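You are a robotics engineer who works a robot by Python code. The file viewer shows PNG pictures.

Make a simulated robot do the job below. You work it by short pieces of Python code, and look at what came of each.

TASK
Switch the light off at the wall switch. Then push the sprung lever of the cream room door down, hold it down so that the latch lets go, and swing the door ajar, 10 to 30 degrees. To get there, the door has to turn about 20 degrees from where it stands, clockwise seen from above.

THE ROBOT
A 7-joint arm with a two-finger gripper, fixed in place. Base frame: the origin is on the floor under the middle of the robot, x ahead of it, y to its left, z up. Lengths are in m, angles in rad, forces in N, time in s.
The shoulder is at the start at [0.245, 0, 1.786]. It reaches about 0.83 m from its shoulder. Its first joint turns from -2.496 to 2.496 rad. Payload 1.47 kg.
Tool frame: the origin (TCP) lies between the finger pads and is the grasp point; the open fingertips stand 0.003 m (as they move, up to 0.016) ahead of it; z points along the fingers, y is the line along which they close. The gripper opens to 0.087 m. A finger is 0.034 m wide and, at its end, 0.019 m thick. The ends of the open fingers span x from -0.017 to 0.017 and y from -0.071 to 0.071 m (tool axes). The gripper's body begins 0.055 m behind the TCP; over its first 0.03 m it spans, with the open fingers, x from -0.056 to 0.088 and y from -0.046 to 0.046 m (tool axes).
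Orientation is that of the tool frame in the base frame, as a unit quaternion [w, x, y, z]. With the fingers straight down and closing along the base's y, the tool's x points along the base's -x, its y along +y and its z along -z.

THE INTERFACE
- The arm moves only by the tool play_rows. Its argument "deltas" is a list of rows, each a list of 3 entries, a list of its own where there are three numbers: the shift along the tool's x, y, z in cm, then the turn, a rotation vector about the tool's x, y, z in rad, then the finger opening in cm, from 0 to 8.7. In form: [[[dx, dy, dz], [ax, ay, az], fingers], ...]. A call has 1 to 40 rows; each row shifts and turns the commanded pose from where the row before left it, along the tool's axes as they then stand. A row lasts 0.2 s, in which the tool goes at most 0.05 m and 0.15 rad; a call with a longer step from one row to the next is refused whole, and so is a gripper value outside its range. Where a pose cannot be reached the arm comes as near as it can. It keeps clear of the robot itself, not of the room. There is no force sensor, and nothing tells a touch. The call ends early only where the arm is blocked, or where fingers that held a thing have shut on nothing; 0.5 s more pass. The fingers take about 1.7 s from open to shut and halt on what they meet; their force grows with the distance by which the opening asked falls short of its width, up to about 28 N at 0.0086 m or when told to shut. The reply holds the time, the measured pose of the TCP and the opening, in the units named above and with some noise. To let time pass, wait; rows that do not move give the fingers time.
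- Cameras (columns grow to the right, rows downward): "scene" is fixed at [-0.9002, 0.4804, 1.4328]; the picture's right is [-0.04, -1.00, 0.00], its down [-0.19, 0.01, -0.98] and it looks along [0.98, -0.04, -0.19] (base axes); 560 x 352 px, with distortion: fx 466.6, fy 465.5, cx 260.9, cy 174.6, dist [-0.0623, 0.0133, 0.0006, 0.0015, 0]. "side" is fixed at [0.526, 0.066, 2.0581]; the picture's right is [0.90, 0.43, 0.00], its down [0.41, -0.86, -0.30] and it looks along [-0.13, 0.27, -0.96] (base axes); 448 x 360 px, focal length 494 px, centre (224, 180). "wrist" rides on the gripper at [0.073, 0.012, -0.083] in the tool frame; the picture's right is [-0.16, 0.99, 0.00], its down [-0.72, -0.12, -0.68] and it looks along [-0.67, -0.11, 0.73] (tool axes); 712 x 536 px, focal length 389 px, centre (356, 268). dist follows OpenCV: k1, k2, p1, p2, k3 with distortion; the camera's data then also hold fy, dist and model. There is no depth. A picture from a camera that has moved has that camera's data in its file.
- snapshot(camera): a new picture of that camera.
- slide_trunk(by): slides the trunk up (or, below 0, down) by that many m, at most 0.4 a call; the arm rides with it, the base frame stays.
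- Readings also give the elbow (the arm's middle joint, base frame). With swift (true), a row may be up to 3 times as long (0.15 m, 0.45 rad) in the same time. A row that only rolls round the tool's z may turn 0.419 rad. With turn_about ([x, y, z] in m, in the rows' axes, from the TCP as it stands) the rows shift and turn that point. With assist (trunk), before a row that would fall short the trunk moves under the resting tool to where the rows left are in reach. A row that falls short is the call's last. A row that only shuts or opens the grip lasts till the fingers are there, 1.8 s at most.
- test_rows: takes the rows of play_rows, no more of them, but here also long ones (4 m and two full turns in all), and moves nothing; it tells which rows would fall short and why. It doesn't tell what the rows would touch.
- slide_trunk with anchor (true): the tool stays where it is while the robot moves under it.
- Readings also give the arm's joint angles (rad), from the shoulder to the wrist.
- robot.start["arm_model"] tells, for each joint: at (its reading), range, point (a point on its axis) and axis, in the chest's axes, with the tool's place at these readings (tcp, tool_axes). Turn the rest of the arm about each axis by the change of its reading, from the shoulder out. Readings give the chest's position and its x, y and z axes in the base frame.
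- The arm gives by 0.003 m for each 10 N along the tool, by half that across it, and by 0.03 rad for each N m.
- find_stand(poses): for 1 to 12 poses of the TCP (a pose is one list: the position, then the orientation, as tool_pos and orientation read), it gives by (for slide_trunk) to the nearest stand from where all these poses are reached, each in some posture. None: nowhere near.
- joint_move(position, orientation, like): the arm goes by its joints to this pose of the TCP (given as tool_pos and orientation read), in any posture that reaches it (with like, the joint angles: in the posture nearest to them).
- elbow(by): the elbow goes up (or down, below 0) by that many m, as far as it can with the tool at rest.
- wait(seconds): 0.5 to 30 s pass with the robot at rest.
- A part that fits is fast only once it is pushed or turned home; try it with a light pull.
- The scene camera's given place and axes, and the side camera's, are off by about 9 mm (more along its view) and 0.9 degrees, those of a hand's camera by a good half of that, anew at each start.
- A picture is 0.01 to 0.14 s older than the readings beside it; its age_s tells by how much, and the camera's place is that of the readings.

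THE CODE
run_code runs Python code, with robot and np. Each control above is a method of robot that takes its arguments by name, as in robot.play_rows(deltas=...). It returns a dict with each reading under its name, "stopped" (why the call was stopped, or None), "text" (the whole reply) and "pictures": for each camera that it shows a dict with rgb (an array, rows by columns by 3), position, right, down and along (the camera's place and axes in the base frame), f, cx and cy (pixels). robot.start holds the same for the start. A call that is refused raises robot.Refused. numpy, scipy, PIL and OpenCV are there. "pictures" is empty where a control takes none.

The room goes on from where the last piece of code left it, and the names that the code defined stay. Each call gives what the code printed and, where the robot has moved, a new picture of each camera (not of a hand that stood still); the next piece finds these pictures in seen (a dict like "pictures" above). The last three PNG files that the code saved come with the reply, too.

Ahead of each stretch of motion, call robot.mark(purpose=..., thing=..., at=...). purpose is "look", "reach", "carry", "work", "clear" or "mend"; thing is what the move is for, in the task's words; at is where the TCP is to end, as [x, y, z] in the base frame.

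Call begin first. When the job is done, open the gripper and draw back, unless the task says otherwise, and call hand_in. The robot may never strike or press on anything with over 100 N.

Request:
begin()

```text
The code runs in /workdir/runs/start0.
time_s: 0.0
tool_pos: [0.4985, 0.0268, 1.3625]
orientation: [0.0, 0.0, 1.0, 0.001]
gripper_width: 0.0866
joint angles: [-0.206, 0.124, -0.614, 0.621, -1.682, -0.686, -0.799]
elbow: [0.3866, 0.1417, 1.5457]
trunk travel left (down, up): [-1.076, 0.164]
chest position: [-0.0006, 0.0, 1.7018]
chest axes: [[1.0, 0.0002, 0.0], [-0.0002, 1.0, 0.0], [0.0, 0.0, 1.0]]
at 0 s; pictures: scene, wrist, side
```

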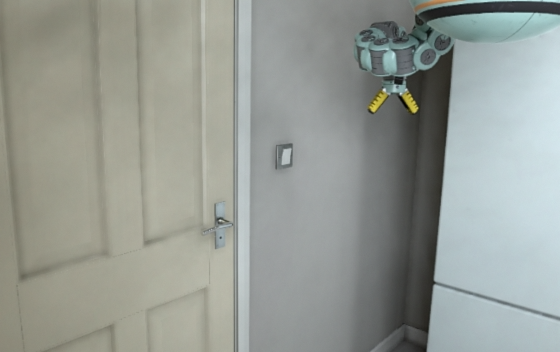

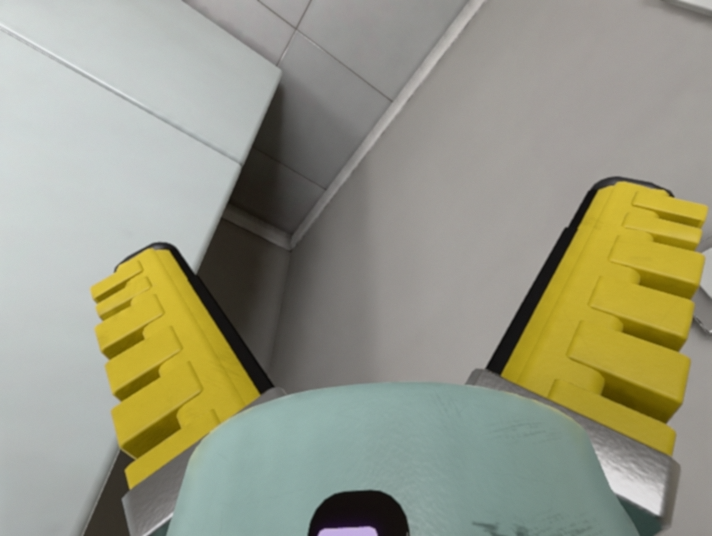

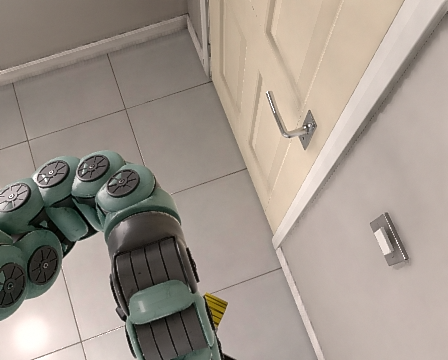

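```python
from PIL import Image
import cv2
s=robot.start
for k,v in s.items():
    if k not in('pictures',): print(k,v)
for c,p in s['pictures'].items():
    print(c,{k:v for k,v in p.items() if k!='rgb'})
    Image.fromarray(p['rgb']).save(f'{c}0.png')
def crop(rgb,box,k,name):
    im=Image.fromarray(rgb).crop(box); im=im.resize((im.width*k,im.height*k),Image.BICUBIC); im.save(name)
crop(s['pictures']['scene']['rgb'],(180,120,320,270),7,'a.png')
crop(s['pictures']['side']['rgb'],(240,60,440,290),5,'b.png')
```

```text
stopped None
text time_s: 0.0
tool_pos: [0.4985, 0.0268, 1.3625]
orientation: [0.0, 0.0, 1.0, 0.001]
gripper_width: 0.0866
joint angles: [-0.206, 0.124, -0.614, 0.621, -1.682, -0.686, -0.799]
elbow: [0.3866, 0.1417, 1.5457]
trunk travel left (down, up): [-1.076, 0.164]
chest position: [-0.0006, 0.0, 1.7018]
chest axes: [[1.0, 0.0002, 0.0], [-0.0002, 1.0, 0.0], [0.0, 0.0, 1.0]]
time_s 0.0
tool_pos [0.4985, 0.0268, 1.3625]
orientation [0.0, 0.0, 1.0, 0.001]
gripper_width 0.0866
joint angles [-0.206, 0.124, -0.614, 0.621, -1.682, -0.686, -0.799]
elbow [0.3866, 0.1417, 1.5457]
trunk travel left (down, up) [-1.076, 0.164]
chest position [-0.0006, 0.0, 1.7018]
chest axes [[1.0, 0.0002, 0.0], [-0.0002, 1.0, 0.0], [0.0, 0.0, 1.0]]
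arm_model {'at': [-0.20577, 0.12462, -0.6147, 0.62081, -1.68197, -0.68661, -0.79971], 'range': [[-2.46091, 2.46091], [-0.41888, 0.64577], [-0.62832, 0.62832], [-0.29671, 0.64577], [-2.86234, 2.86234], [-0.68068, 0.68068], [-3.00197, 3.00197]], 'point': [[0.245, 0.0, 0.085], [0.2621, 0.0036, -0.0921], [0.287, 0.0365, -0.1716], [0.3871, 0.141, -0.156], [0.416, 0.1112, -0.1339], [0.4985, 0.0264, -0.1568], [0.4985, 0.0264, -0.2168]], 'axis': [[0.0, 0.0, -1.0], [0.613, -2.9367, 0.0], [-1.8225, -0.3804, -0.7306], [1.6214, -1.0291, -3.5088], [0.6152, -0.633, 0.4699], [-2.151, -2.0912, -0.0011], [0.0003, 0.0002, -1.0]], 'slides': [False, False, False, False, False, False, False], 'tcp': [0.4986, 0.0264, -0.3392], 'tool_axes': [[-1.0, -0.0002, -0.0003], [-0.0002, 1.0, 0.0002], [0.0003, 0.0002, -1.0]]}
scene {'position': array([-0.9002,  0.4804,  1.4328]), 'right': array([-0.0371, -0.9993,  0.    ]), 'down': array([-0.1903,  0.0071, -0.9817]), 'along': array([ 0.981 , -0.0364, -0.1905]), 'f': 466.6, 'cx': 260.9, 'cy': 174.6, 'fy': 465.5, 'dist': array([-0.0623,  0.0133,  0.0006,  0.0015,  0.    ]), 'model': 'radial', 'age_s': 0.025}
wrist {'position': array([0.4261, 0.0387, 1.4449]), 'right': array([1.585e-01, 9.874e-01, 9.000e-04]), 'down': array([ 0.7233, -0.1168,  0.6805]), 'along': array([ 0.672 , -0.1072, -0.7327]), 'f': 388.6, 'cx': 356.0, 'cy': 268.0, 'age_s': 0.046}
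side {'position': array([0.526 , 0.066 , 2.0581]), 'right': array([0.9014, 0.4329, 0.    ]), 'down': array([ 0.4136, -0.8612, -0.2954]), 'along': array([-0.1279,  0.2663, -0.9554]), 'f': 494.5, 'cx': 224.0, 'cy': 180.0, 'age_s': 0.039}
at 0 s; pictures: side0.png, a.png, b.png
```

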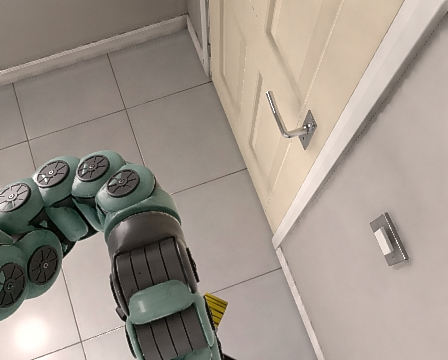

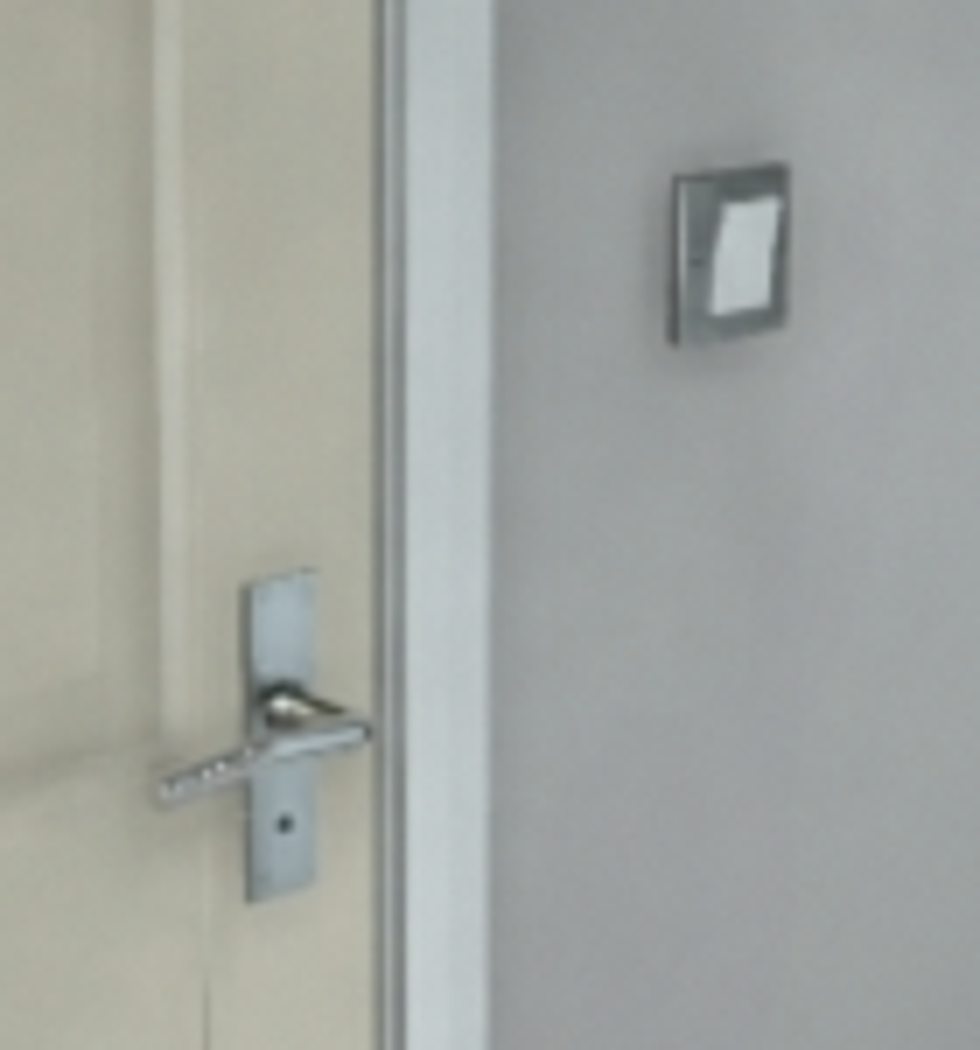

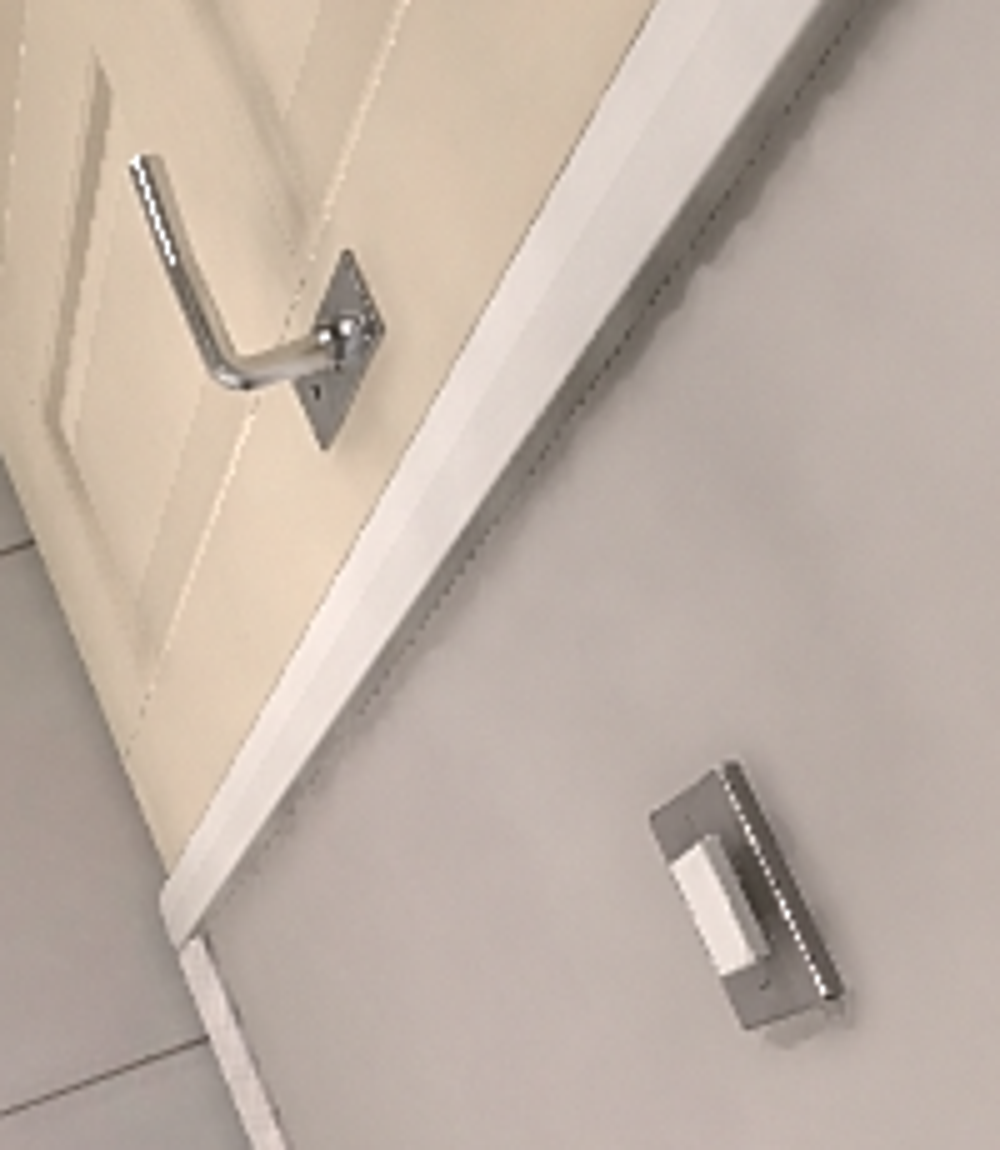

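```python
np.set_printoptions(precision=4,suppress=True)
from scipy.spatial.transform import Rotation as Rot
def ray(p,u,v):
    if 'dist' in p:
        K=np.array([[p['f'],0,p['cx']],[0,p['fy'],p['cy']],[0,0,1.]])
        x,y=cv2.undistortPoints(np.array([[[u,v]]],float),K,np.array(p['dist'],float))[0,0]
    else: x,y=(u-p['cx'])/p['f'],(v-p['cy'])/p['f']
    d=np.array(p['along'])+x*np.array(p['right'])+y*np.array(p['down'])
    return np.array(p['position']),d/np.linalg.norm(d)
def proj(p,X):
    d=np.array(X)-p['position']; z=d@p['along']; x=d@p['right']/z; y=d@p['down']/z
    if 'dist' in p:
        k1,k2,p1,p2,k3=p['dist']; r=x*x+y*y; g=1+k1*r+k2*r*r
        x,y=x*g+2*p1*x*y+p2*(r+2*x*x),y*g+p1*(r+2*y*y)+2*p2*x*y
        return np.array([p['cx']+p['f']*x,p['cy']+p['fy']*y])
    return np.array([p['cx']+p['f']*x,p['cy']+p['f']*y])
def tri(*rs):
    A=np.zeros((3,3));b=np.zeros(3)
    for o,d in rs:
        M=np.eye(3)-np.outer(d,d);A+=M;b+=M@o
    X=np.linalg.solve(A,b)
    return X,[np.linalg.norm(np.cross(X-o,d)) for o,d in rs]
def onz(r,z):
    o,d=r; return o+d*(z-o[2])/d[2]
P0=s['pictures']; SC=P0['scene']; SD=P0['side']; W0=P0['wrist']
a=lambda x,y:ray(SC,180+(x+.5)/7-.5,120+(y+.5)/7-.5)
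b=lambda x,y:ray(SD,240+(x+.5)/5-.5,60+(y+.5)/5-.5)
pts={'sw TL':((680,178),(723,768)),'sw TR':((790,165),(830,998)),'sw BL':((678,346),(650,820)),'sw BR':((785,325),(750,1030)),
'rock TL':((727,203),(708,840)),'rock TR':((780,197),(762,958)),'rock BL':((710,315),(670,862)),'rock BR':((768,306),(725,975)),
'lever tip':((162,797),(142,160)),'lever bend':((365,732),(232,378)),'plate TL':((250,583),(347,250)),'plate TR':((317,570),(385,328)),'plate BR':((315,885),(325,450)),'rose':((283,705),(345,338)),'key':((285,824),(316,392))}
for k,(u,v) in pts.items(): print(k,*tri(a(*u),b(*v)))
for uv in [(213,82),(272,235),(275,250),(318,358),(0,87),(186,28),(208,80)]: print(uv,onz(ray(SD,*uv),0))
for uv in [(293,243),(470,0),(281,68)]: print(uv,onz(ray(W0,*uv),0))
print(proj(SC,s['tool_pos']),proj(SD,s['tool_pos']))
crop(SC['rgb'],(0,0,560,352),3,'a.png')
crop(SD['rgb'],(0,0,448,360),3,'b.png')
```

```text
sw TL [0.6899 0.3652 1.2268] [np.float64(0.0018905365631671001), np.float64(0.001890536563167157)]
sw TR [0.7498 0.3056 1.2259] [np.float64(0.001062751765108099), np.float64(0.0010627517651079976)]
sw BL [0.6887 0.3651 1.1428] [np.float64(0.0025887716253506663), np.float64(0.0025887716253507305)]
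sw BR [0.7497 0.3064 1.1427] [np.float64(0.00185606742672126), np.float64(0.0018560674267213012)]
rock TL [0.6965 0.3424 1.2138] [np.float64(0.0008619251782254337), np.float64(0.000861925178225617)]
rock TR [0.7279 0.3126 1.2123] [np.float64(0.0012620566055004641), np.float64(0.0012620566055004591)]
rock BL [0.6985 0.3487 1.1567] [np.float64(0.002392539691021108), np.float64(0.002392539691021321)]
rock BR [0.7314 0.3174 1.1559] [np.float64(0.0014856028389769874), np.float64(0.0014856028389770876)]
lever tip [0.385  0.5991 1.0116] [np.float64(0.0009944215770460677), np.float64(0.0009944215770460473)]
lever bend [0.4672 0.5168 1.013 ] [np.float64(0.002034927377372674), np.float64(0.002034927377372719)]
plate TL [0.4918 0.5672 1.0741] [np.float64(0.0018496389522514014), np.float64(0.0018496389522515728)]
plate TR [0.5208 0.5398 1.0728] [np.float64(0.0009087788875412177), np.float64(0.0009087788875409377)]
plate BR [0.5185 0.541  0.9242] [np.float64(0.0031350068668598986), np.float64(0.0031350068668599923)]
rose [0.5059 0.5553 1.0145] [np.float64(0.0009104033324474042), np.float64(0.0009104033324471956)]
key [0.5034 0.5528 0.9584] [np.float64(0.0036812680916186425), np.float64(0.0036812680916188264)]
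(213, 82) [-0.0016  1.0467  0.    ]
(272, 235) [0.5377 0.5086 0.    ]
(275, 250) [0.5747 0.4561 0.    ]
(318, 358) [0.8988 0.1408 0.    ]
(0, 87) [-0.8783  0.597   0.    ]
(186, 28) [-0.246   1.2508  0.    ]
(208, 80) [-0.0271  1.0459  0.    ]
(293, 243) [ 1.542  -0.4446  0.    ]
(470, 0) [0.6902 0.3549 0.    ]
(281, 68) [ 0.7852 -0.2783  0.    ]
[393.8143 108.4681] [192.6014 351.3352]
at 0 s; pictures: a.png, b.png
```

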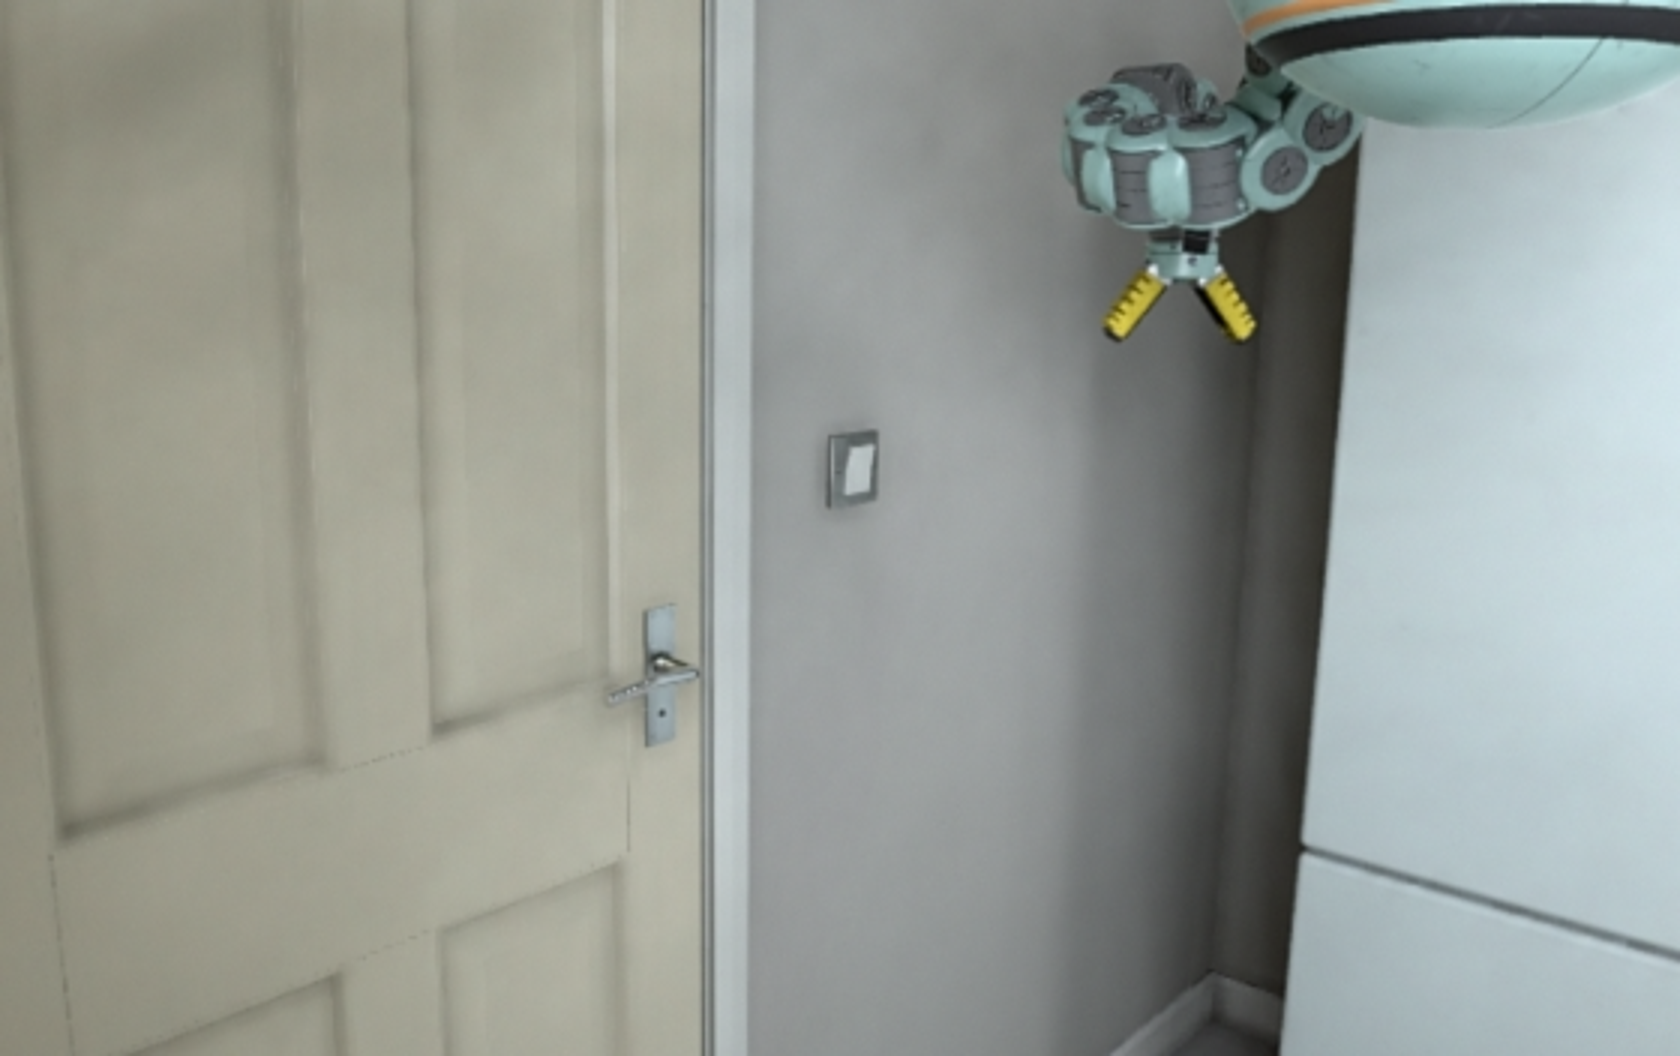

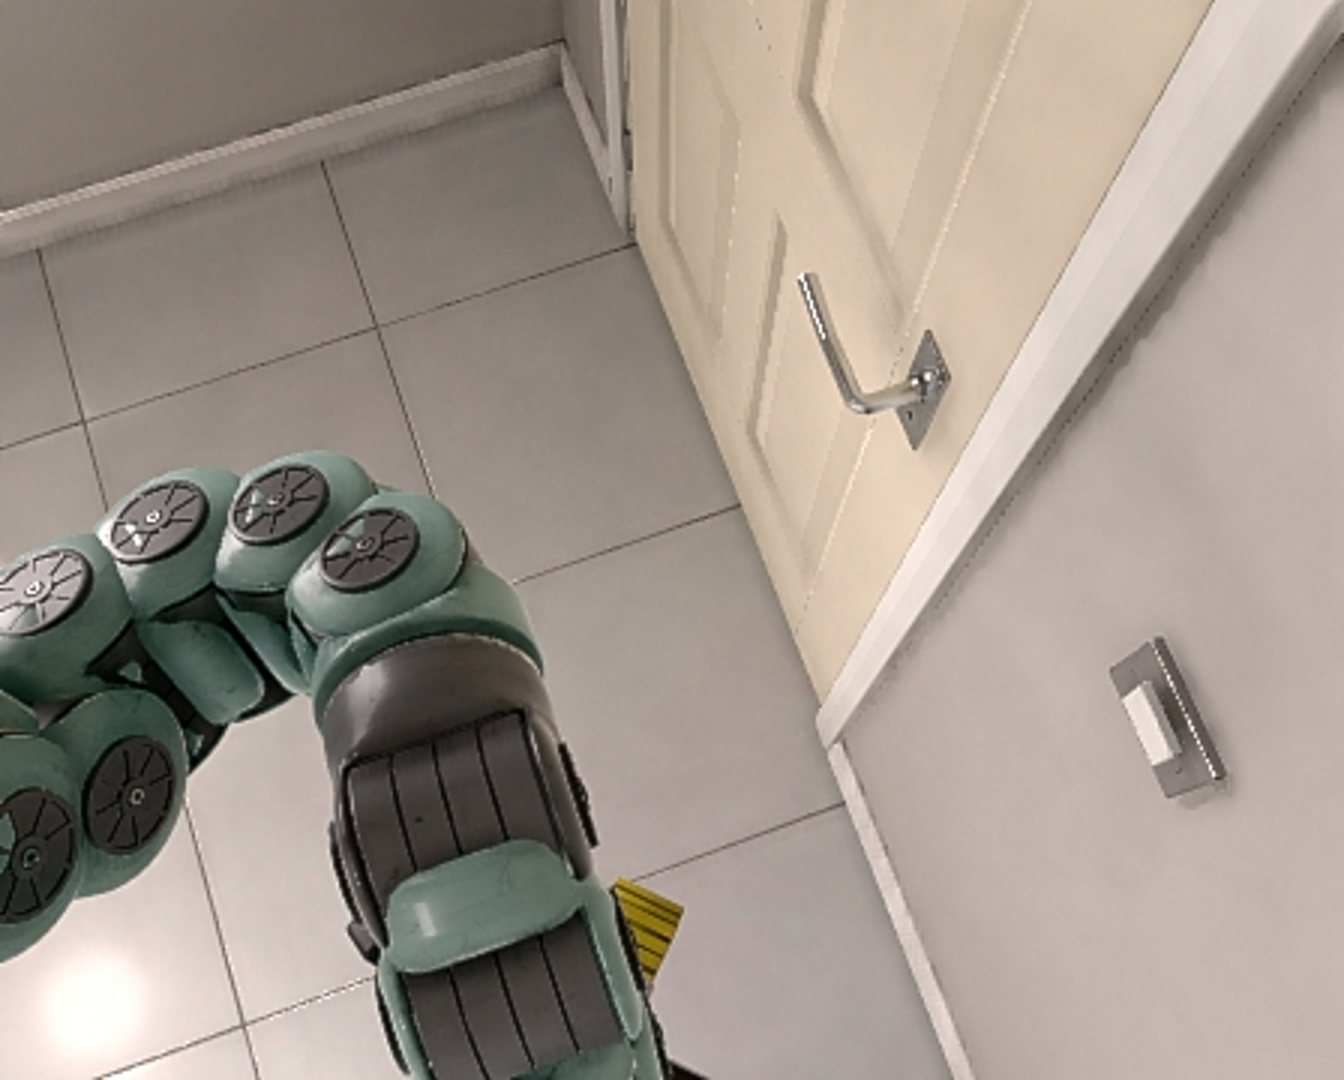

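```python
Z=np.array([0,0,1.])
def frame(deg):
    t=np.radians(deg); return np.array([np.cos(t),np.sin(t),0]),np.array([np.sin(t),-np.cos(t),0])
n,u=frame(45.3)
def q_of(R): x,y,z,w=Rot.from_matrix(R).as_quat(); return [float(w),float(x),float(y),float(z)]
def R_of(q): return Rot.from_quat([q[1],q[2],q[3],q[0]]).as_matrix()
def rv(ax,deg): return Rot.from_rotvec(np.array(ax)*np.radians(deg)).as_matrix()
RL=np.column_stack([-u,Z,n]); print(np.linalg.det(RL))
S=np.array([0.712,0.3275,1.205]); PIV=np.array([0.4672,0.5168,1.013]); H=np.array([-0.015,1.06,0])
def pose(p,R): return [float(x) for x in p]+q_of(R)
def leverpose(a,d,r=0.075,R0=RL,back=0):
    Ra=rv(n,-a); p=PIV+Ra@(-u*r)-n*back; R=Ra@R0
    Rd=rv(Z,-d); return H+Rd@(p-H),Rd@R
print(leverpose(40,0)[0],leverpose(40,20)[0])
ps=[pose(S-n*0.12,RL),pose(S-n*0.01,RL),pose(*leverpose(0,0,back=0.1)),pose(*leverpose(0,0)),pose(*leverpose(40,0)),pose(*leverpose(40,10)),pose(*leverpose(0,20)),pose(*leverpose(0,20,back=0.08))]
print(robot.find_stand(poses=ps))
for p in ps: print(np.round(p,3),robot.find_stand(poses=[p]))
```

```text
1.0
[0.4264 0.5572 0.9648] [0.2278 0.4366 0.9648]
{'stopped': None, 'text': 'by: -0.6', 'by': -0.6, 'pictures': {}}
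[0.628 0.242 1.205 0.269 0.269 0.654 0.654] {'stopped': None, 'text': 'by: -0.2', 'by': -0.2, 'pictures': {}}
[0.705 0.32  1.205 0.269 0.269 0.654 0.654] {'stopped': None, 'text': 'by: -0.3', 'by': -0.3, 'pictures': {}}
[0.344 0.498 1.013 0.269 0.269 0.654 0.654] {'stopped': None, 'text': 'by: -0.5', 'by': -0.5, 'pictures': {}}
[0.414 0.57  1.013 0.269 0.269 0.654 0.654] {'stopped': None, 'text': 'by: -0.5', 'by': -0.5, 'pictures': {}}
[0.426 0.557 0.965 0.476 0.029 0.707 0.523] {'stopped': None, 'text': 'by: -0.6', 'by': -0.6, 'pictures': {}}
[0.332 0.488 0.965 0.52  0.09  0.701 0.479] {'stopped': None, 'text': 'by: -0.5', 'by': -0.5, 'pictures': {}}
[0.22  0.452 1.013 0.378 0.378 0.597 0.597] {'stopped': None, 'text': 'by: -0.5', 'by': -0.5, 'pictures': {}}
[0.148 0.418 1.013 0.378 0.378 0.597 0.597] {'stopped': None, 'text': 'by: -0.5', 'by': -0.5, 'pictures': {}}
at 0 s; pictures: scene, wrist, side
```

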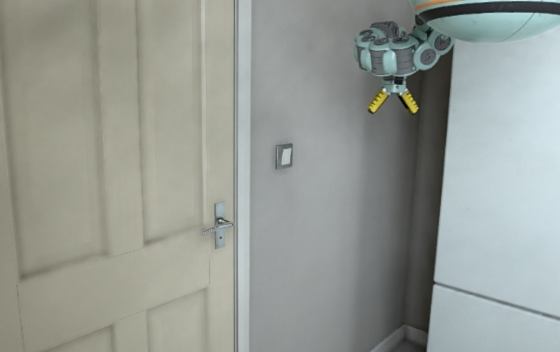

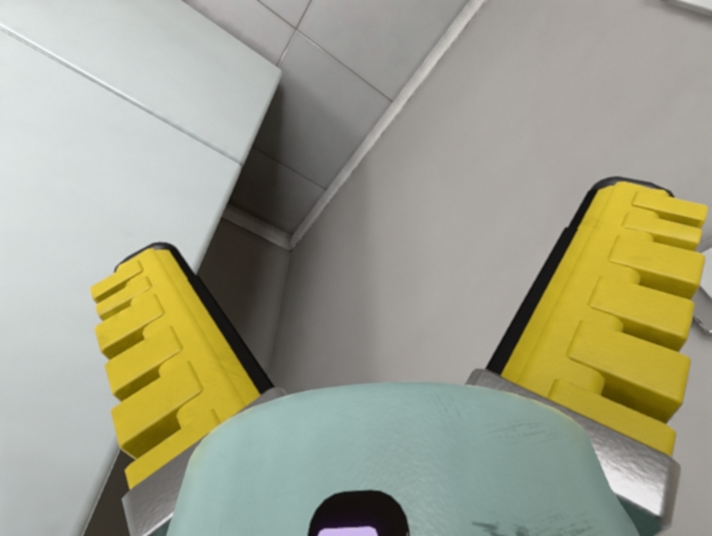

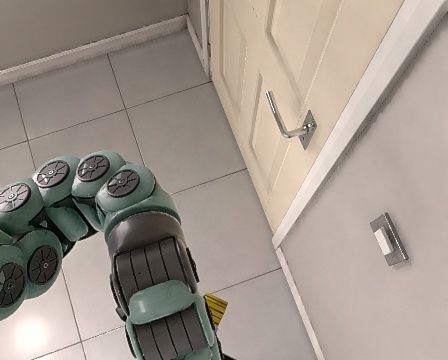

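```python
from scipy.optimize import least_squares
am=s['arm_model']; q0=np.array(am['at']); rng=np.array(am['range'])
def rr(ax,a): return Rot.from_rotvec(np.array(ax,float)*a).as_matrix()
def fk(q,L):
    a0,s2,a1,s3,a2,s4,a3,a4,s6,a5,a6=L
    p=np.array([0.245,0,0.085]);R=np.eye(3);P=[p.copy()];K=[p.copy()]
    R=R@rr([0,0,-1],q[0])
    def grp(a,sg,N,ax,qq):
        nonlocal p,R
        for i in range(N):
            p=p-R[:,2]*(a if i==0 else sg); R=R@rr(ax,qq); P.append(p.copy())
        K.append(p.copy())
    grp(a0,s2,3,[0,-1,0],q[1]);grp(a1,s3,2,[-1,0,0],q[2]);grp(a2,s4,4,[0,-1,0],q[3]);grp(a3,0,1,[0,0,-1],q[4]);grp(a4,s6,3,[0,-1,0],q[5]);grp(a5,0,1,[0,0,-1],q[6])
    p=p-R[:,2]*a6;P.append(p.copy())
    return p,R,np.array(P),np.array(K)
def res(L):
    p,R,P,K=fk(q0,L); return np.r_[(K-np.array(am['point'])).ravel(),p-am['tcp'],1e-4*(L-0.05)]
sol=least_squares(res,np.full(11,0.05));LL=sol.x;print(LL,np.abs(sol.fun).max())
p,R,P,K=fk(q0,LL); TA=np.array(am['tool_axes']); ROFF=R.T@TA.T; print(ROFF)
```

```text
[0.0849 0.047  0.0469 0.0471 0.047  0.047  0.047  0.0481 0.047  0.06
 0.1224] 3.776388790743823e-05
[[-1.     -0.0001 -0.0001]
 [-0.0001  1.      0.0002]
 [ 0.0001  0.0002 -1.    ]]
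at 0 s; pictures: none, as the robot has not moved
```

```python
def FK(q,cz):
    p,R,P,K=fk(q,LL); o=np.array([0,0,cz]); return p+o,R@ROFF,P+o
mid=rng.mean(1);half=(rng[:,1]-rng[:,0])/2
WT=np.array([1,3,2,4,1,3,1.])
def ik(p,R,cz,qi,wc=0.0,wm=0.002):
    qi=np.clip(qi,rng[:,0]+1e-4,rng[:,1]-1e-4)
    def f(q):
        pp,RR,_=FK(q,cz); return np.r_[pp-p,0.3*Rot.from_matrix(RR@R.T).as_rotvec(),wc*WT*(q-qi),wm*((q-mid)/half)**3]
    so=least_squares(f,qi,bounds=(rng[:,0],rng[:,1]),max_nfev=60); return so.x,np.linalg.norm(so.fun[:6])
rs=np.random.RandomState(0)
def allik(p,R,cz,N=14):
    out=[]
    for i in range(N):
        q,e=ik(p,R,cz,q0 if i==0 else mid+half*rs.uniform(-.9,.9,7))
        if e<1e-3 and not any(np.abs(q-o).max()<0.15 for o in out): out.append(q)
    return out
import time;t=time.time()
for dz in(-0.2,-0.3,-0.4):
    for nm,p in(('pre',S-n*0.12),('press',S-n*0.01)):
        for q in allik(p,RL,1.7018+dz,8): print(dz,nm,q,np.abs((q-mid)/half).max().round(2))
print(time.time()-t)
def rows_between(p0,R0,p1,R1,g):
    return [(R0.T@(p1-p0)*100).tolist(),Rot.from_matrix(R0.T@R1).as_rotvec().tolist(),g]
p_0=np.array(s['tool_pos']);R_0=R_of(s['orientation'])
print(robot.test_rows(deltas=[rows_between(p_0,R_0,S-n*0.12+Z*0.3,RL,0)]))
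```

```text
-0.2 pre [-0.0416 -0.0336 -0.2784  0.4413  0.9593 -0.2844  0.0857] 0.57
-0.2 pre [-0.3451 -0.0117  0.0034  0.4446  1.2314 -0.1581  0.3853] 0.57
-0.2 pre [-0.6317 -0.0218  0.2606  0.4331  1.3302 -0.0362  0.7651] 0.55
-0.2 pre [-0.7881 -0.0396  0.3866  0.421   1.8844  0.0284  0.455 ] 0.66
-0.2 pre [-0.6828 -0.0266  0.3032  0.4296 -2.0148  0.016  -2.0922] 0.7
-0.2 press [ 0.0317  0.1224 -0.3251  0.2442  1.1915 -0.1626 -0.2545] 0.52
-0.2 press [-1.449   0.0835  0.5126  0.1533 -2.6297 -0.1037 -1.0689] 0.92
-0.2 press [ 1.5384 -0.0645 -0.5535 -0.1163 -2.5144  0.1198  2.0878] 0.88
-0.2 press [ 1.1386 -0.0714 -0.6073  0.0424  0.4819 -0.1956 -0.7359] 0.97
-0.2 press [-2.1686 -0.082   0.602   0.0279 -1.7815 -0.1388 -1.172 ] 0.96
-0.3 pre [-0.3474  0.0072  0.0305  0.5572  0.6653 -0.2563  1.1249] 0.81
-0.3 pre [-0.4012  0.0085  0.181   0.5543  0.6607 -0.2112  1.4011] 0.81
-0.3 pre [-0.4087  0.0084  0.2012  0.5538 -2.4861  0.2054 -1.6997] 0.87
-0.3 press [-0.1996  0.1338 -0.289   0.386   0.4801 -0.2257  0.632 ] 0.46
-0.3 press [ 1.9066 -0.0734 -0.6243 -0.2967  0.4486  0.0393 -0.8308] 1.0
-0.3 press [-0.5954  0.1475  0.1157  0.3952  0.6523 -0.163   1.1955] 0.47
-0.3 press [-0.7965  0.1368  0.31    0.3775 -2.4459  0.1208 -1.6549] 0.85
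-0.4 pre [-0.3162  0.0921  0.1886  0.6238  0.6216 -0.3606  1.6722] 0.95
-0.4 pre [-0.3252  0.085   0.0071  0.6262  0.501  -0.4087  1.4032] 0.96
-0.4 press [-0.3352  0.1964 -0.2184  0.4574  0.2278 -0.3262  1.076 ] 0.6
-0.4 press [-0.6181  0.2013  0.2003  0.4538  0.5375 -0.2751  1.5403] 0.59
-0.4 press [-0.7614  0.1921  0.3863  0.4363 -2.4747  0.2352 -1.4175] 0.86
2.723954200744629
{'stopped': None, 'text': 'would fall short: row 1 (row 1: joint 3, 4, 6 at its end (1 is at the shoulder); short by 0.281 m and 1.658 rad; another posture of the arm reaches the last pose; with assist the robot looks for a place from which the rows are in reach)', 'would fall short': 'row 1 (row 1: joint 3, 4, 6 at its end (1 is at the shoulder); short by 0.281 m and 1.658 rad; another posture of the arm reaches the last pose; with assist the robot looks for a place from which the rows are in reach)', 'pictures': {}}
at 0 s; pictures: scene, wrist, side
```

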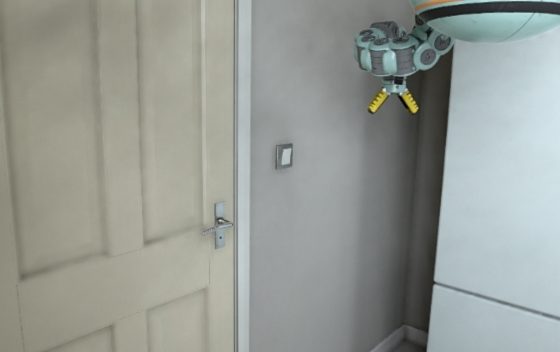

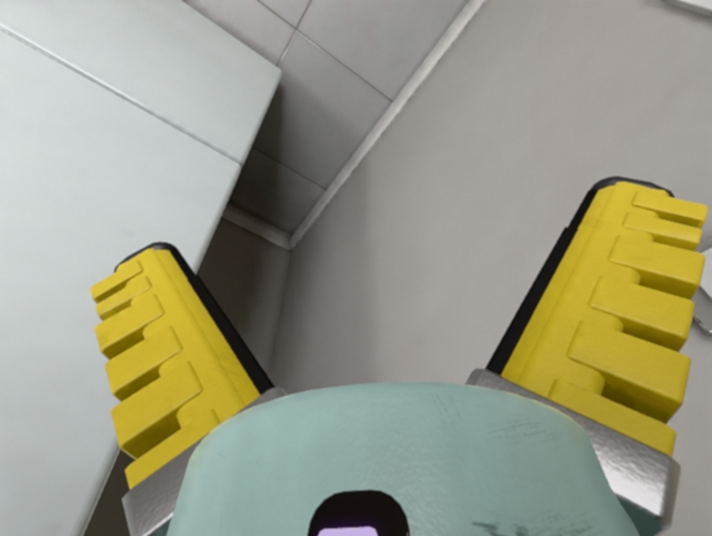

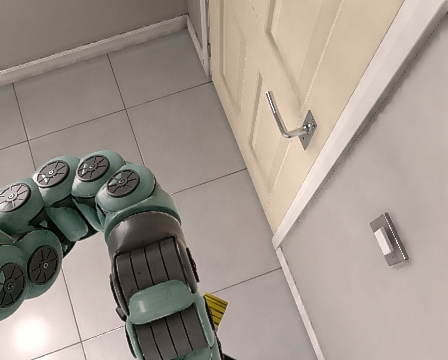

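```python
t=time.time()
keys=[('pre',leverpose(0,0,back=0.1)),('grasp',leverpose(0,0)),('down',leverpose(40,0)),('d8',leverpose(40,8)),('d20',leverpose(40,20)),('up20',leverpose(0,20)),('back',leverpose(0,20,back=0.08))]
for dz in(-0.45,-0.55,-0.65):
    for nm,(p,R) in keys:
        for q in allik(p,R,1.7018+dz,6):
            m=np.abs((q-mid)/half).max()
            if m<0.93: print(dz,nm,q.round(2),m.round(2))
print(time.time()-t)
```

```text
-0.45 pre [-1.39  0.12 -0.31  0.33  1.18  0.25 -0.25] 0.57
-0.45 grasp [-1.14  0.25 -0.27  0.17  1.14  0.26  0.06] 0.46
-0.45 grasp [-2.28  0.44  0.45 -0.12 -2.2  -0.25 -2.12] 0.93
-0.45 grasp [ 1.   -0.26 -0.36 -0.13 -1.2   0.24  0.17] 0.7
-0.45 grasp [-1.47  0.25 -0.06  0.21  1.51  0.25 -0.03] 0.6
-0.45 down [-1.51  0.24 -0.01  0.16 -1.79 -0.25  2.72] 0.91
-0.45 down [-1.32  0.25 -0.13  0.15  1.16  0.25 -0.4 ] 0.54
-0.45 down [-1.11  0.25 -0.25  0.12  0.94  0.27 -0.34] 0.45
-0.45 d8 [-1.64  0.18 -0.1   0.24 -1.77 -0.37  2.5 ] 0.83
-0.45 d8 [-1.17  0.5  -0.45 -0.25 -1.73 -0.52 -2.78] 0.93
-0.45 d8 [ 1.75 -0.18  0.26 -0.22  1.07 -0.36  2.57] 0.85
-0.45 d20 [-1.86  0.24 -0.21  0.15 -1.85 -0.59  2.64] 0.88
-0.45 d20 [ 0.31 -0.28 -0.35 -0.05 -1.06  0.55 -0.35] 0.8
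-0.45 d20 [-1.73  0.24 -0.29  0.13  1.19  0.6  -0.46] 0.88
-0.45 up20 [-1.73  0.26 -0.3   0.15  1.17  0.59  0.07] 0.87
-0.45 up20 [ 0.31 -0.29 -0.39 -0.09 -1.07  0.55  0.18] 0.81
-0.45 back [ 0.3  -0.33 -0.28 -0.07 -1.21  0.61  0.23] 0.9
-0.55 pre [-1.56  0.17 -0.26  0.42 -1.52 -0.3   2.3 ] 0.77
-0.55 pre [-1.49  0.17 -0.34  0.42  1.5   0.27 -0.83] 0.61
-0.55 grasp [-1.39  0.27 -0.14  0.3  -1.33 -0.27  2.51] 0.84
-0.55 grasp [-1.19  0.26 -0.31  0.27  1.55  0.26 -0.57] 0.54
-0.55 down [-1.35  0.23 -0.14  0.29 -1.44 -0.24  1.98] 0.66
-0.55 down [-1.23  0.23 -0.23  0.28  1.54  0.23 -1.13] 0.54
-0.55 d8 [-1.57  0.18 -0.2   0.35 -1.71 -0.35  2.  ] 0.67
-0.55 d8 [-1.43  0.18 -0.32  0.33  1.23  0.33 -1.09] 0.58
-0.55 d20 [-1.84  0.23 -0.29  0.26 -2.05 -0.56  2.21] 0.82
-0.55 d20 [ 1.51 -0.22  0.42 -0.23  0.91 -0.56  2.28] 0.85
-0.55 d20 [-1.73  0.22 -0.36  0.25  0.99  0.56 -0.89] 0.82
-0.55 up20 [-1.9   0.27 -0.24  0.27 -1.96 -0.56  2.78] 0.93
-0.55 up20 [-1.75  0.27 -0.35  0.24  1.05  0.57 -0.32] 0.83
-0.65 pre [-1.57  0.25 -0.31  0.45 -1.44 -0.35  1.94] 0.65
-0.65 pre [-1.53  0.25 -0.35  0.45  1.64  0.33 -1.2 ] 0.62
-0.65 pre [-1.68  0.26 -0.15  0.46 -1.23 -0.39  1.95] 0.68
-0.65 grasp [-1.33  0.33 -0.22  0.33 -1.2  -0.32  2.17] 0.72
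-0.65 grasp [-1.68  0.33  0.11  0.34 -0.82 -0.36  2.21] 0.74
-0.65 down [-1.28  0.28 -0.24  0.34 -1.26 -0.29  1.52] 0.52
-0.65 down [-1.15  0.27 -0.35  0.32 -1.43 -0.27  1.56] 0.56
-0.65 down [-1.17  0.28 -0.33  0.32  1.74  0.27 -1.59] 0.61
-0.65 d8 [-1.56  0.24 -0.27  0.39 -1.64 -0.36  1.6 ] 0.63
-0.65 d20 [-1.87  0.28 -0.31  0.32 -2.09 -0.54  1.87] 0.8
-0.65 d20 [-1.79  0.27 -0.37  0.3   0.97  0.54 -1.24] 0.79
-0.65 up20 [-1.89  0.34 -0.27  0.29 -2.   -0.56  2.49] 0.83
-0.65 up20 [ 1.45 -0.34  0.42 -0.26 -2.15  0.57 -0.59] 0.91
-0.65 back [ 0.19 -0.38 -0.42 -0.2  -1.36  0.61 -0.48] 0.93
5.74988317489624
at 0 s; pictures: none, as the robot has not moved
```

```python
def pathinfo(qa,qb,cz,N=30):
    T=[];Rs=[];nm=-9;um=-9
    for t in np.linspace(0,1,N):
        p,R,P=FK(qa+(qb-qa)*t,cz);T.append(p);Rs.append(R);nm=max(nm,(P@n).max());um=max(um,(P@u).max())
    T=np.array(T);d=T[-1]-T[0];d/=np.linalg.norm(d)
    return dict(len=round(np.linalg.norm(np.diff(T,axis=0),axis=1).sum(),2),straight=round(np.linalg.norm(T[-1]-T[0]),2),dev=round(np.linalg.norm(np.cross(T-T[0],d),axis=1).max(),2),sink=round(min(T[0,2],T[-1,2])-T[:,2].min(),2),rot=round(sum(Rot.from_matrix(Rs[i].T@Rs[i+1]).magnitude() for i in range(N-1)),2),nmax=round(nm,2),umax=round(um,2))
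for dz in(-0.1,-0.2,-0.3):
  for roll in(0,-90,180):
    R=rv(n,roll)@RL
    for q in allik(S-n*0.14,R,1.7018+dz,6):
        print(dz,roll,q.round(2),{k:float(v) for k,v in pathinfo(q0,q,1.7018+dz).items()})
```

```text
-0.1 0 [ 0.35 -0.04 -0.28  0.29  1.28 -0.33 -0.56] {'len': 0.37, 'straight': 0.24, 'dev': 0.07, 'sink': 0.0, 'rot': 2.49, 'nmax': 0.62, 'umax': 0.37}
-0.1 0 [ 0.22 -0.03 -0.22  0.3   1.44 -0.3  -0.55] {'len': 0.41, 'straight': 0.24, 'dev': 0.07, 'sink': 0.0, 'rot': 2.62, 'nmax': 0.63, 'umax': 0.37}
-0.1 0 [-1.03 -0.04  0.3   0.27  0.56  0.17  1.68] {'len': 0.57, 'straight': 0.24, 'dev': 0.11, 'sink': 0.02, 'rot': 2.95, 'nmax': 0.65, 'umax': 0.4}
-0.1 -90 [ 0.22 -0.03 -0.23  0.3   1.43 -0.3  -2.12] {'len': 0.41, 'straight': 0.24, 'dev': 0.07, 'sink': 0.0, 'rot': 2.65, 'nmax': 0.63, 'umax': 0.37}
-0.1 -90 [-0.27  0.   -0.02  0.3  -1.05  0.2   0.92] {'len': 0.58, 'straight': 0.24, 'dev': 0.21, 'sink': 0.0, 'rot': 2.91, 'nmax': 0.62, 'umax': 0.49}
-0.1 -90 [-0.12 -0.   -0.08  0.3  -1.27  0.23  0.98] {'len': 0.62, 'straight': 0.24, 'dev': 0.23, 'sink': 0.0, 'rot': 3.04, 'nmax': 0.62, 'umax': 0.5}
-0.1 180 [-0.49  0.    0.08  0.3  -0.64  0.17 -0.82] {'len': 0.53, 'straight': 0.24, 'dev': 0.19, 'sink': 0.0, 'rot': 2.82, 'nmax': 0.63, 'umax': 0.46}
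-0.1 180 [-2.07  0.18  0.45 -0.29  0.49  0.48 -0.76] {'len': 1.21, 'straight': 0.24, 'dev': 0.34, 'sink': 0.22, 'rot': 3.76, 'nmax': 0.68, 'umax': 0.37}
-0.1 180 [ 0.17 -0.02 -0.2   0.3   1.5  -0.29  2.59] {'len': 0.43, 'straight': 0.24, 'dev': 0.07, 'sink': 0.0, 'rot': 4.4, 'nmax': 0.64, 'umax': 0.37}
-0.1 180 [ 1.45  0.15 -0.44 -0.25 -1.5   0.26 -1.86] {'len': 0.73, 'straight': 0.24, 'dev': 0.27, 'sink': 0.08, 'rot': 3.53, 'nmax': 0.61, 'umax': 0.57}
-0.2 0 [-0.15 -0.05 -0.15  0.47  1.1  -0.25  0.22] {'len': 0.35, 'straight': 0.24, 'dev': 0.09, 'sink': 0.0, 'rot': 2.33, 'nmax': 0.62, 'umax': 0.39}
-0.2 0 [-0.63 -0.05  0.31  0.45 -2.01  0.02 -2.09] {'len': 0.74, 'straight': 0.24, 'dev': 0.26, 'sink': 0.0, 'rot': 4.68, 'nmax': 0.6, 'umax': 0.49}
-0.2 0 [-0.44 -0.04  0.14  0.46  1.34 -0.11  0.53] {'len': 0.43, 'straight': 0.24, 'dev': 0.11, 'sink': 0.0, 'rot': 2.7, 'nmax': 0.63, 'umax': 0.4}
-0.2 -90 [-0.19 -0.04 -0.11  0.47  1.14 -0.23 -1.31] {'len': 0.36, 'straight': 0.24, 'dev': 0.09, 'sink': 0.0, 'rot': 2.16, 'nmax': 0.62, 'umax': 0.39}
-0.2 -90 [-0.31 -0.04  0.01  0.47 -1.89  0.17  1.96] {'len': 0.72, 'straight': 0.24, 'dev': 0.26, 'sink': 0.0, 'rot': 3.84, 'nmax': 0.6, 'umax': 0.51}
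-0.2 -90 [-0.63 -0.05  0.31  0.45  1.04 -0.01 -0.41] {'len': 0.44, 'straight': 0.24, 'dev': 0.12, 'sink': 0.0, 'rot': 2.37, 'nmax': 0.63, 'umax': 0.42}
-0.2 180 [-0.66 -0.05  0.34  0.45  0.01 -0.01 -0.91] {'len': 0.45, 'straight': 0.24, 'dev': 0.16, 'sink': 0.0, 'rot': 2.75, 'nmax': 0.61, 'umax': 0.46}
-0.2 180 [-0.42 -0.04  0.12  0.46 -1.81  0.11  0.5 ] {'len': 0.71, 'straight': 0.24, 'dev': 0.26, 'sink': 0.0, 'rot': 3.52, 'nmax': 0.6, 'umax': 0.51}
-0.2 180 [-0.44 -0.04  0.14  0.46  1.34 -0.1  -2.61] {'len': 0.43, 'straight': 0.24, 'dev': 0.11, 'sink': 0.0, 'rot': 2.76, 'nmax': 0.63, 'umax': 0.4}
-0.2 180 [-0.67 -0.06  0.35  0.45  2.63  0.01  2.76] {'len': 0.63, 'straight': 0.24, 'dev': 0.13, 'sink': 0.0, 'rot': 5.29, 'nmax': 0.65, 'umax': 0.39}
-0.2 180 [-0.79 -0.07  0.45  0.44  1.85  0.06 -2.54] {'len': 0.54, 'straight': 0.24, 'dev': 0.11, 'sink': 0.0, 'rot': 3.01, 'nmax': 0.64, 'umax': 0.4}
-0.3 0 [-0.32 -0.02  0.11  0.58  0.71 -0.24  1.25] {'len': 0.43, 'straight': 0.27, 'dev': 0.14, 'sink': 0.0, 'rot': 2.55, 'nmax': 0.6, 'umax': 0.44}
-0.3 0 [-0.34 -0.01  0.21  0.58 -2.45  0.21 -1.71] {'len': 0.93, 'straight': 0.27, 'dev': 0.34, 'sink': 0.0, 'rot': 4.71, 'nmax': 0.59, 'umax': 0.5}
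-0.3 -90 [-0.32 -0.02  0.11  0.58  0.71 -0.24 -0.33] {'len': 0.43, 'straight': 0.27, 'dev': 0.14, 'sink': 0.0, 'rot': 2.08, 'nmax': 0.6, 'umax': 0.44}
-0.3 -90 [-0.36 -0.01  0.26  0.58  0.68 -0.2  -0.04] {'len': 0.46, 'straight': 0.27, 'dev': 0.16, 'sink': 0.0, 'rot': 2.25, 'nmax': 0.6, 'umax': 0.46}
-0.3 -90 [-0.41 -0.02  0.44  0.57 -2.65  0.15 -2.69] {'len': 1.0, 'straight': 0.27, 'dev': 0.36, 'sink': 0.0, 'rot': 5.49, 'nmax': 0.59, 'umax': 0.49}
-0.3 180 [-0.37 -0.01  0.31  0.58  0.65 -0.18 -1.5 ] {'len': 0.48, 'straight': 0.27, 'dev': 0.17, 'sink': 0.0, 'rot': 2.68, 'nmax': 0.6, 'umax': 0.47}
-0.3 180 [-0.32 -0.02  0.13  0.58 -2.43  0.24  1.27] {'len': 0.91, 'straight': 0.27, 'dev': 0.34, 'sink': 0.0, 'rot': 4.27, 'nmax': 0.59, 'umax': 0.51}
at 0 s; pictures: none, as the robot has not moved
```

```python
def show(r): print(r['text'])
PRE=S-n*0.14+Z*0.005
qg,e=ik(PRE,RL,1.7018-0.25,np.array([-0.25,-0.04,-0.1,0.52,0.9,-0.25,0.6]),wc=0.0005);print(qg,e,pathinfo(q0,qg,1.7018-0.25))
robot.mark(purpose='reach',thing='wall switch',at=PRE.tolist())
r=robot.slide_trunk(by=-0.25);show(r)
r=robot.joint_move(position=PRE.tolist(),orientation=q_of(RL),like=qg.tolist());show(r)
```

```text
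[-0.2724 -0.0357 -0.0506  0.5354  0.8615 -0.2411  0.7364] 1.3419116682576935e-05 {'len': np.float64(0.37), 'straight': np.float64(0.25), 'dev': np.float64(0.11), 'sink': np.float64(0.0), 'rot': 2.35, 'nmax': np.float64(0.61), 'umax': np.float64(0.41)}
time_s: 4.2
tool_pos: [0.4986, 0.0272, 1.1118]
orientation: [0.0, 0.0, 1.0, 0.001]
gripper_width: 0.0866
joint angles: [-0.204, 0.124, -0.613, 0.621, -1.677, -0.688, -0.798]
elbow: [0.3852, 0.1397, 1.2944]
trunk travel left (down, up): [-0.826, 0.414]
chest position: [-0.0002, 0.0005, 1.4529]
chest axes: [[1.0, 0.0, 0.0], [0.0, 1.0, 0.0], [0.0, 0.0, 1.0]]
time_s: 8.6
tool_pos: [0.6139, 0.2275, 1.2104]
orientation: [0.268, 0.269, 0.654, 0.654]
gripper_width: 0.0866
joint angles: [-0.534, -0.044, 0.419, 0.522, 0.309, -0.082, 2.103]
elbow: [0.3689, -0.0451, 1.1789]
trunk travel left (down, up): [-0.826, 0.414]
chest position: [-0.0005, 0.0001, 1.4518]
chest axes: [[1.0, 0.0, 0.0], [0.0, 1.0, -0.0001], [0.0, 0.0001, 1.0]]
at 9 s; pictures: scene, wrist, side
```

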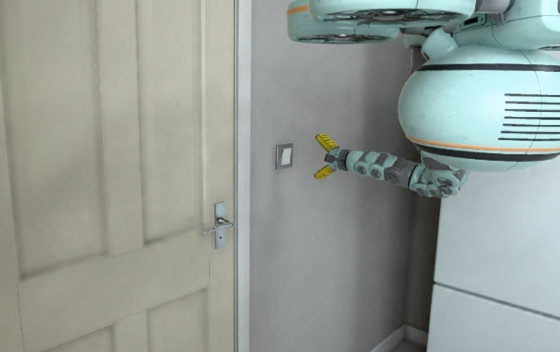

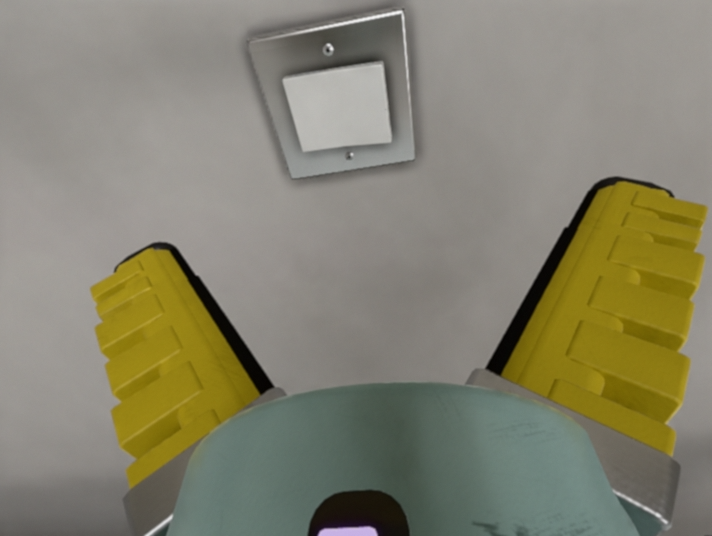

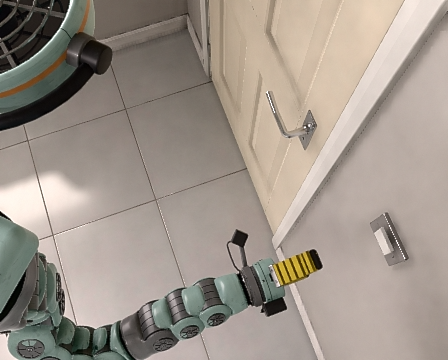

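```python
P1=dict(seen); r1=r
def avg(cam,N=6):
    ims=[];ps=[]
    for i in range(N):
        rr_=robot.snapshot(camera=cam);p=rr_['pictures'][cam];ims.append(p['rgb'].astype(float));ps.append(p)
    p=dict(ps[-1]);p['rgb']=np.mean(ims,0).round().astype(np.uint8)
    for k in('position','right','down','along'): p[k]=np.mean([x[k] for x in ps],0)
    return p
P1={c:avg(c,4) for c in('scene','side','wrist')}
print({k:v for k,v in P1['wrist'].items() if k!='rgb'})
crop(P1['wrist']['rgb'],(230,0,430,200),5,'a.png')
crop(P1['side']['rgb'],(220,200,420,330),7,'b.png')
crop(P1['scene']['rgb'],(265,120,365,195),12,'c.png')
```

```text
{'position': array([0.504 , 0.2196, 1.2215]), 'right': array([ 0.1131, -0.1119,  0.9873]), 'down': array([ 0.0364, -0.9925, -0.1167]), 'along': array([ 0.9929,  0.0491, -0.1082]), 'f': 388.6, 'cx': 356.0, 'cy': 268.0, 'age_s': 0.026}
at 9 s; pictures: a.png, b.png, c.png
```

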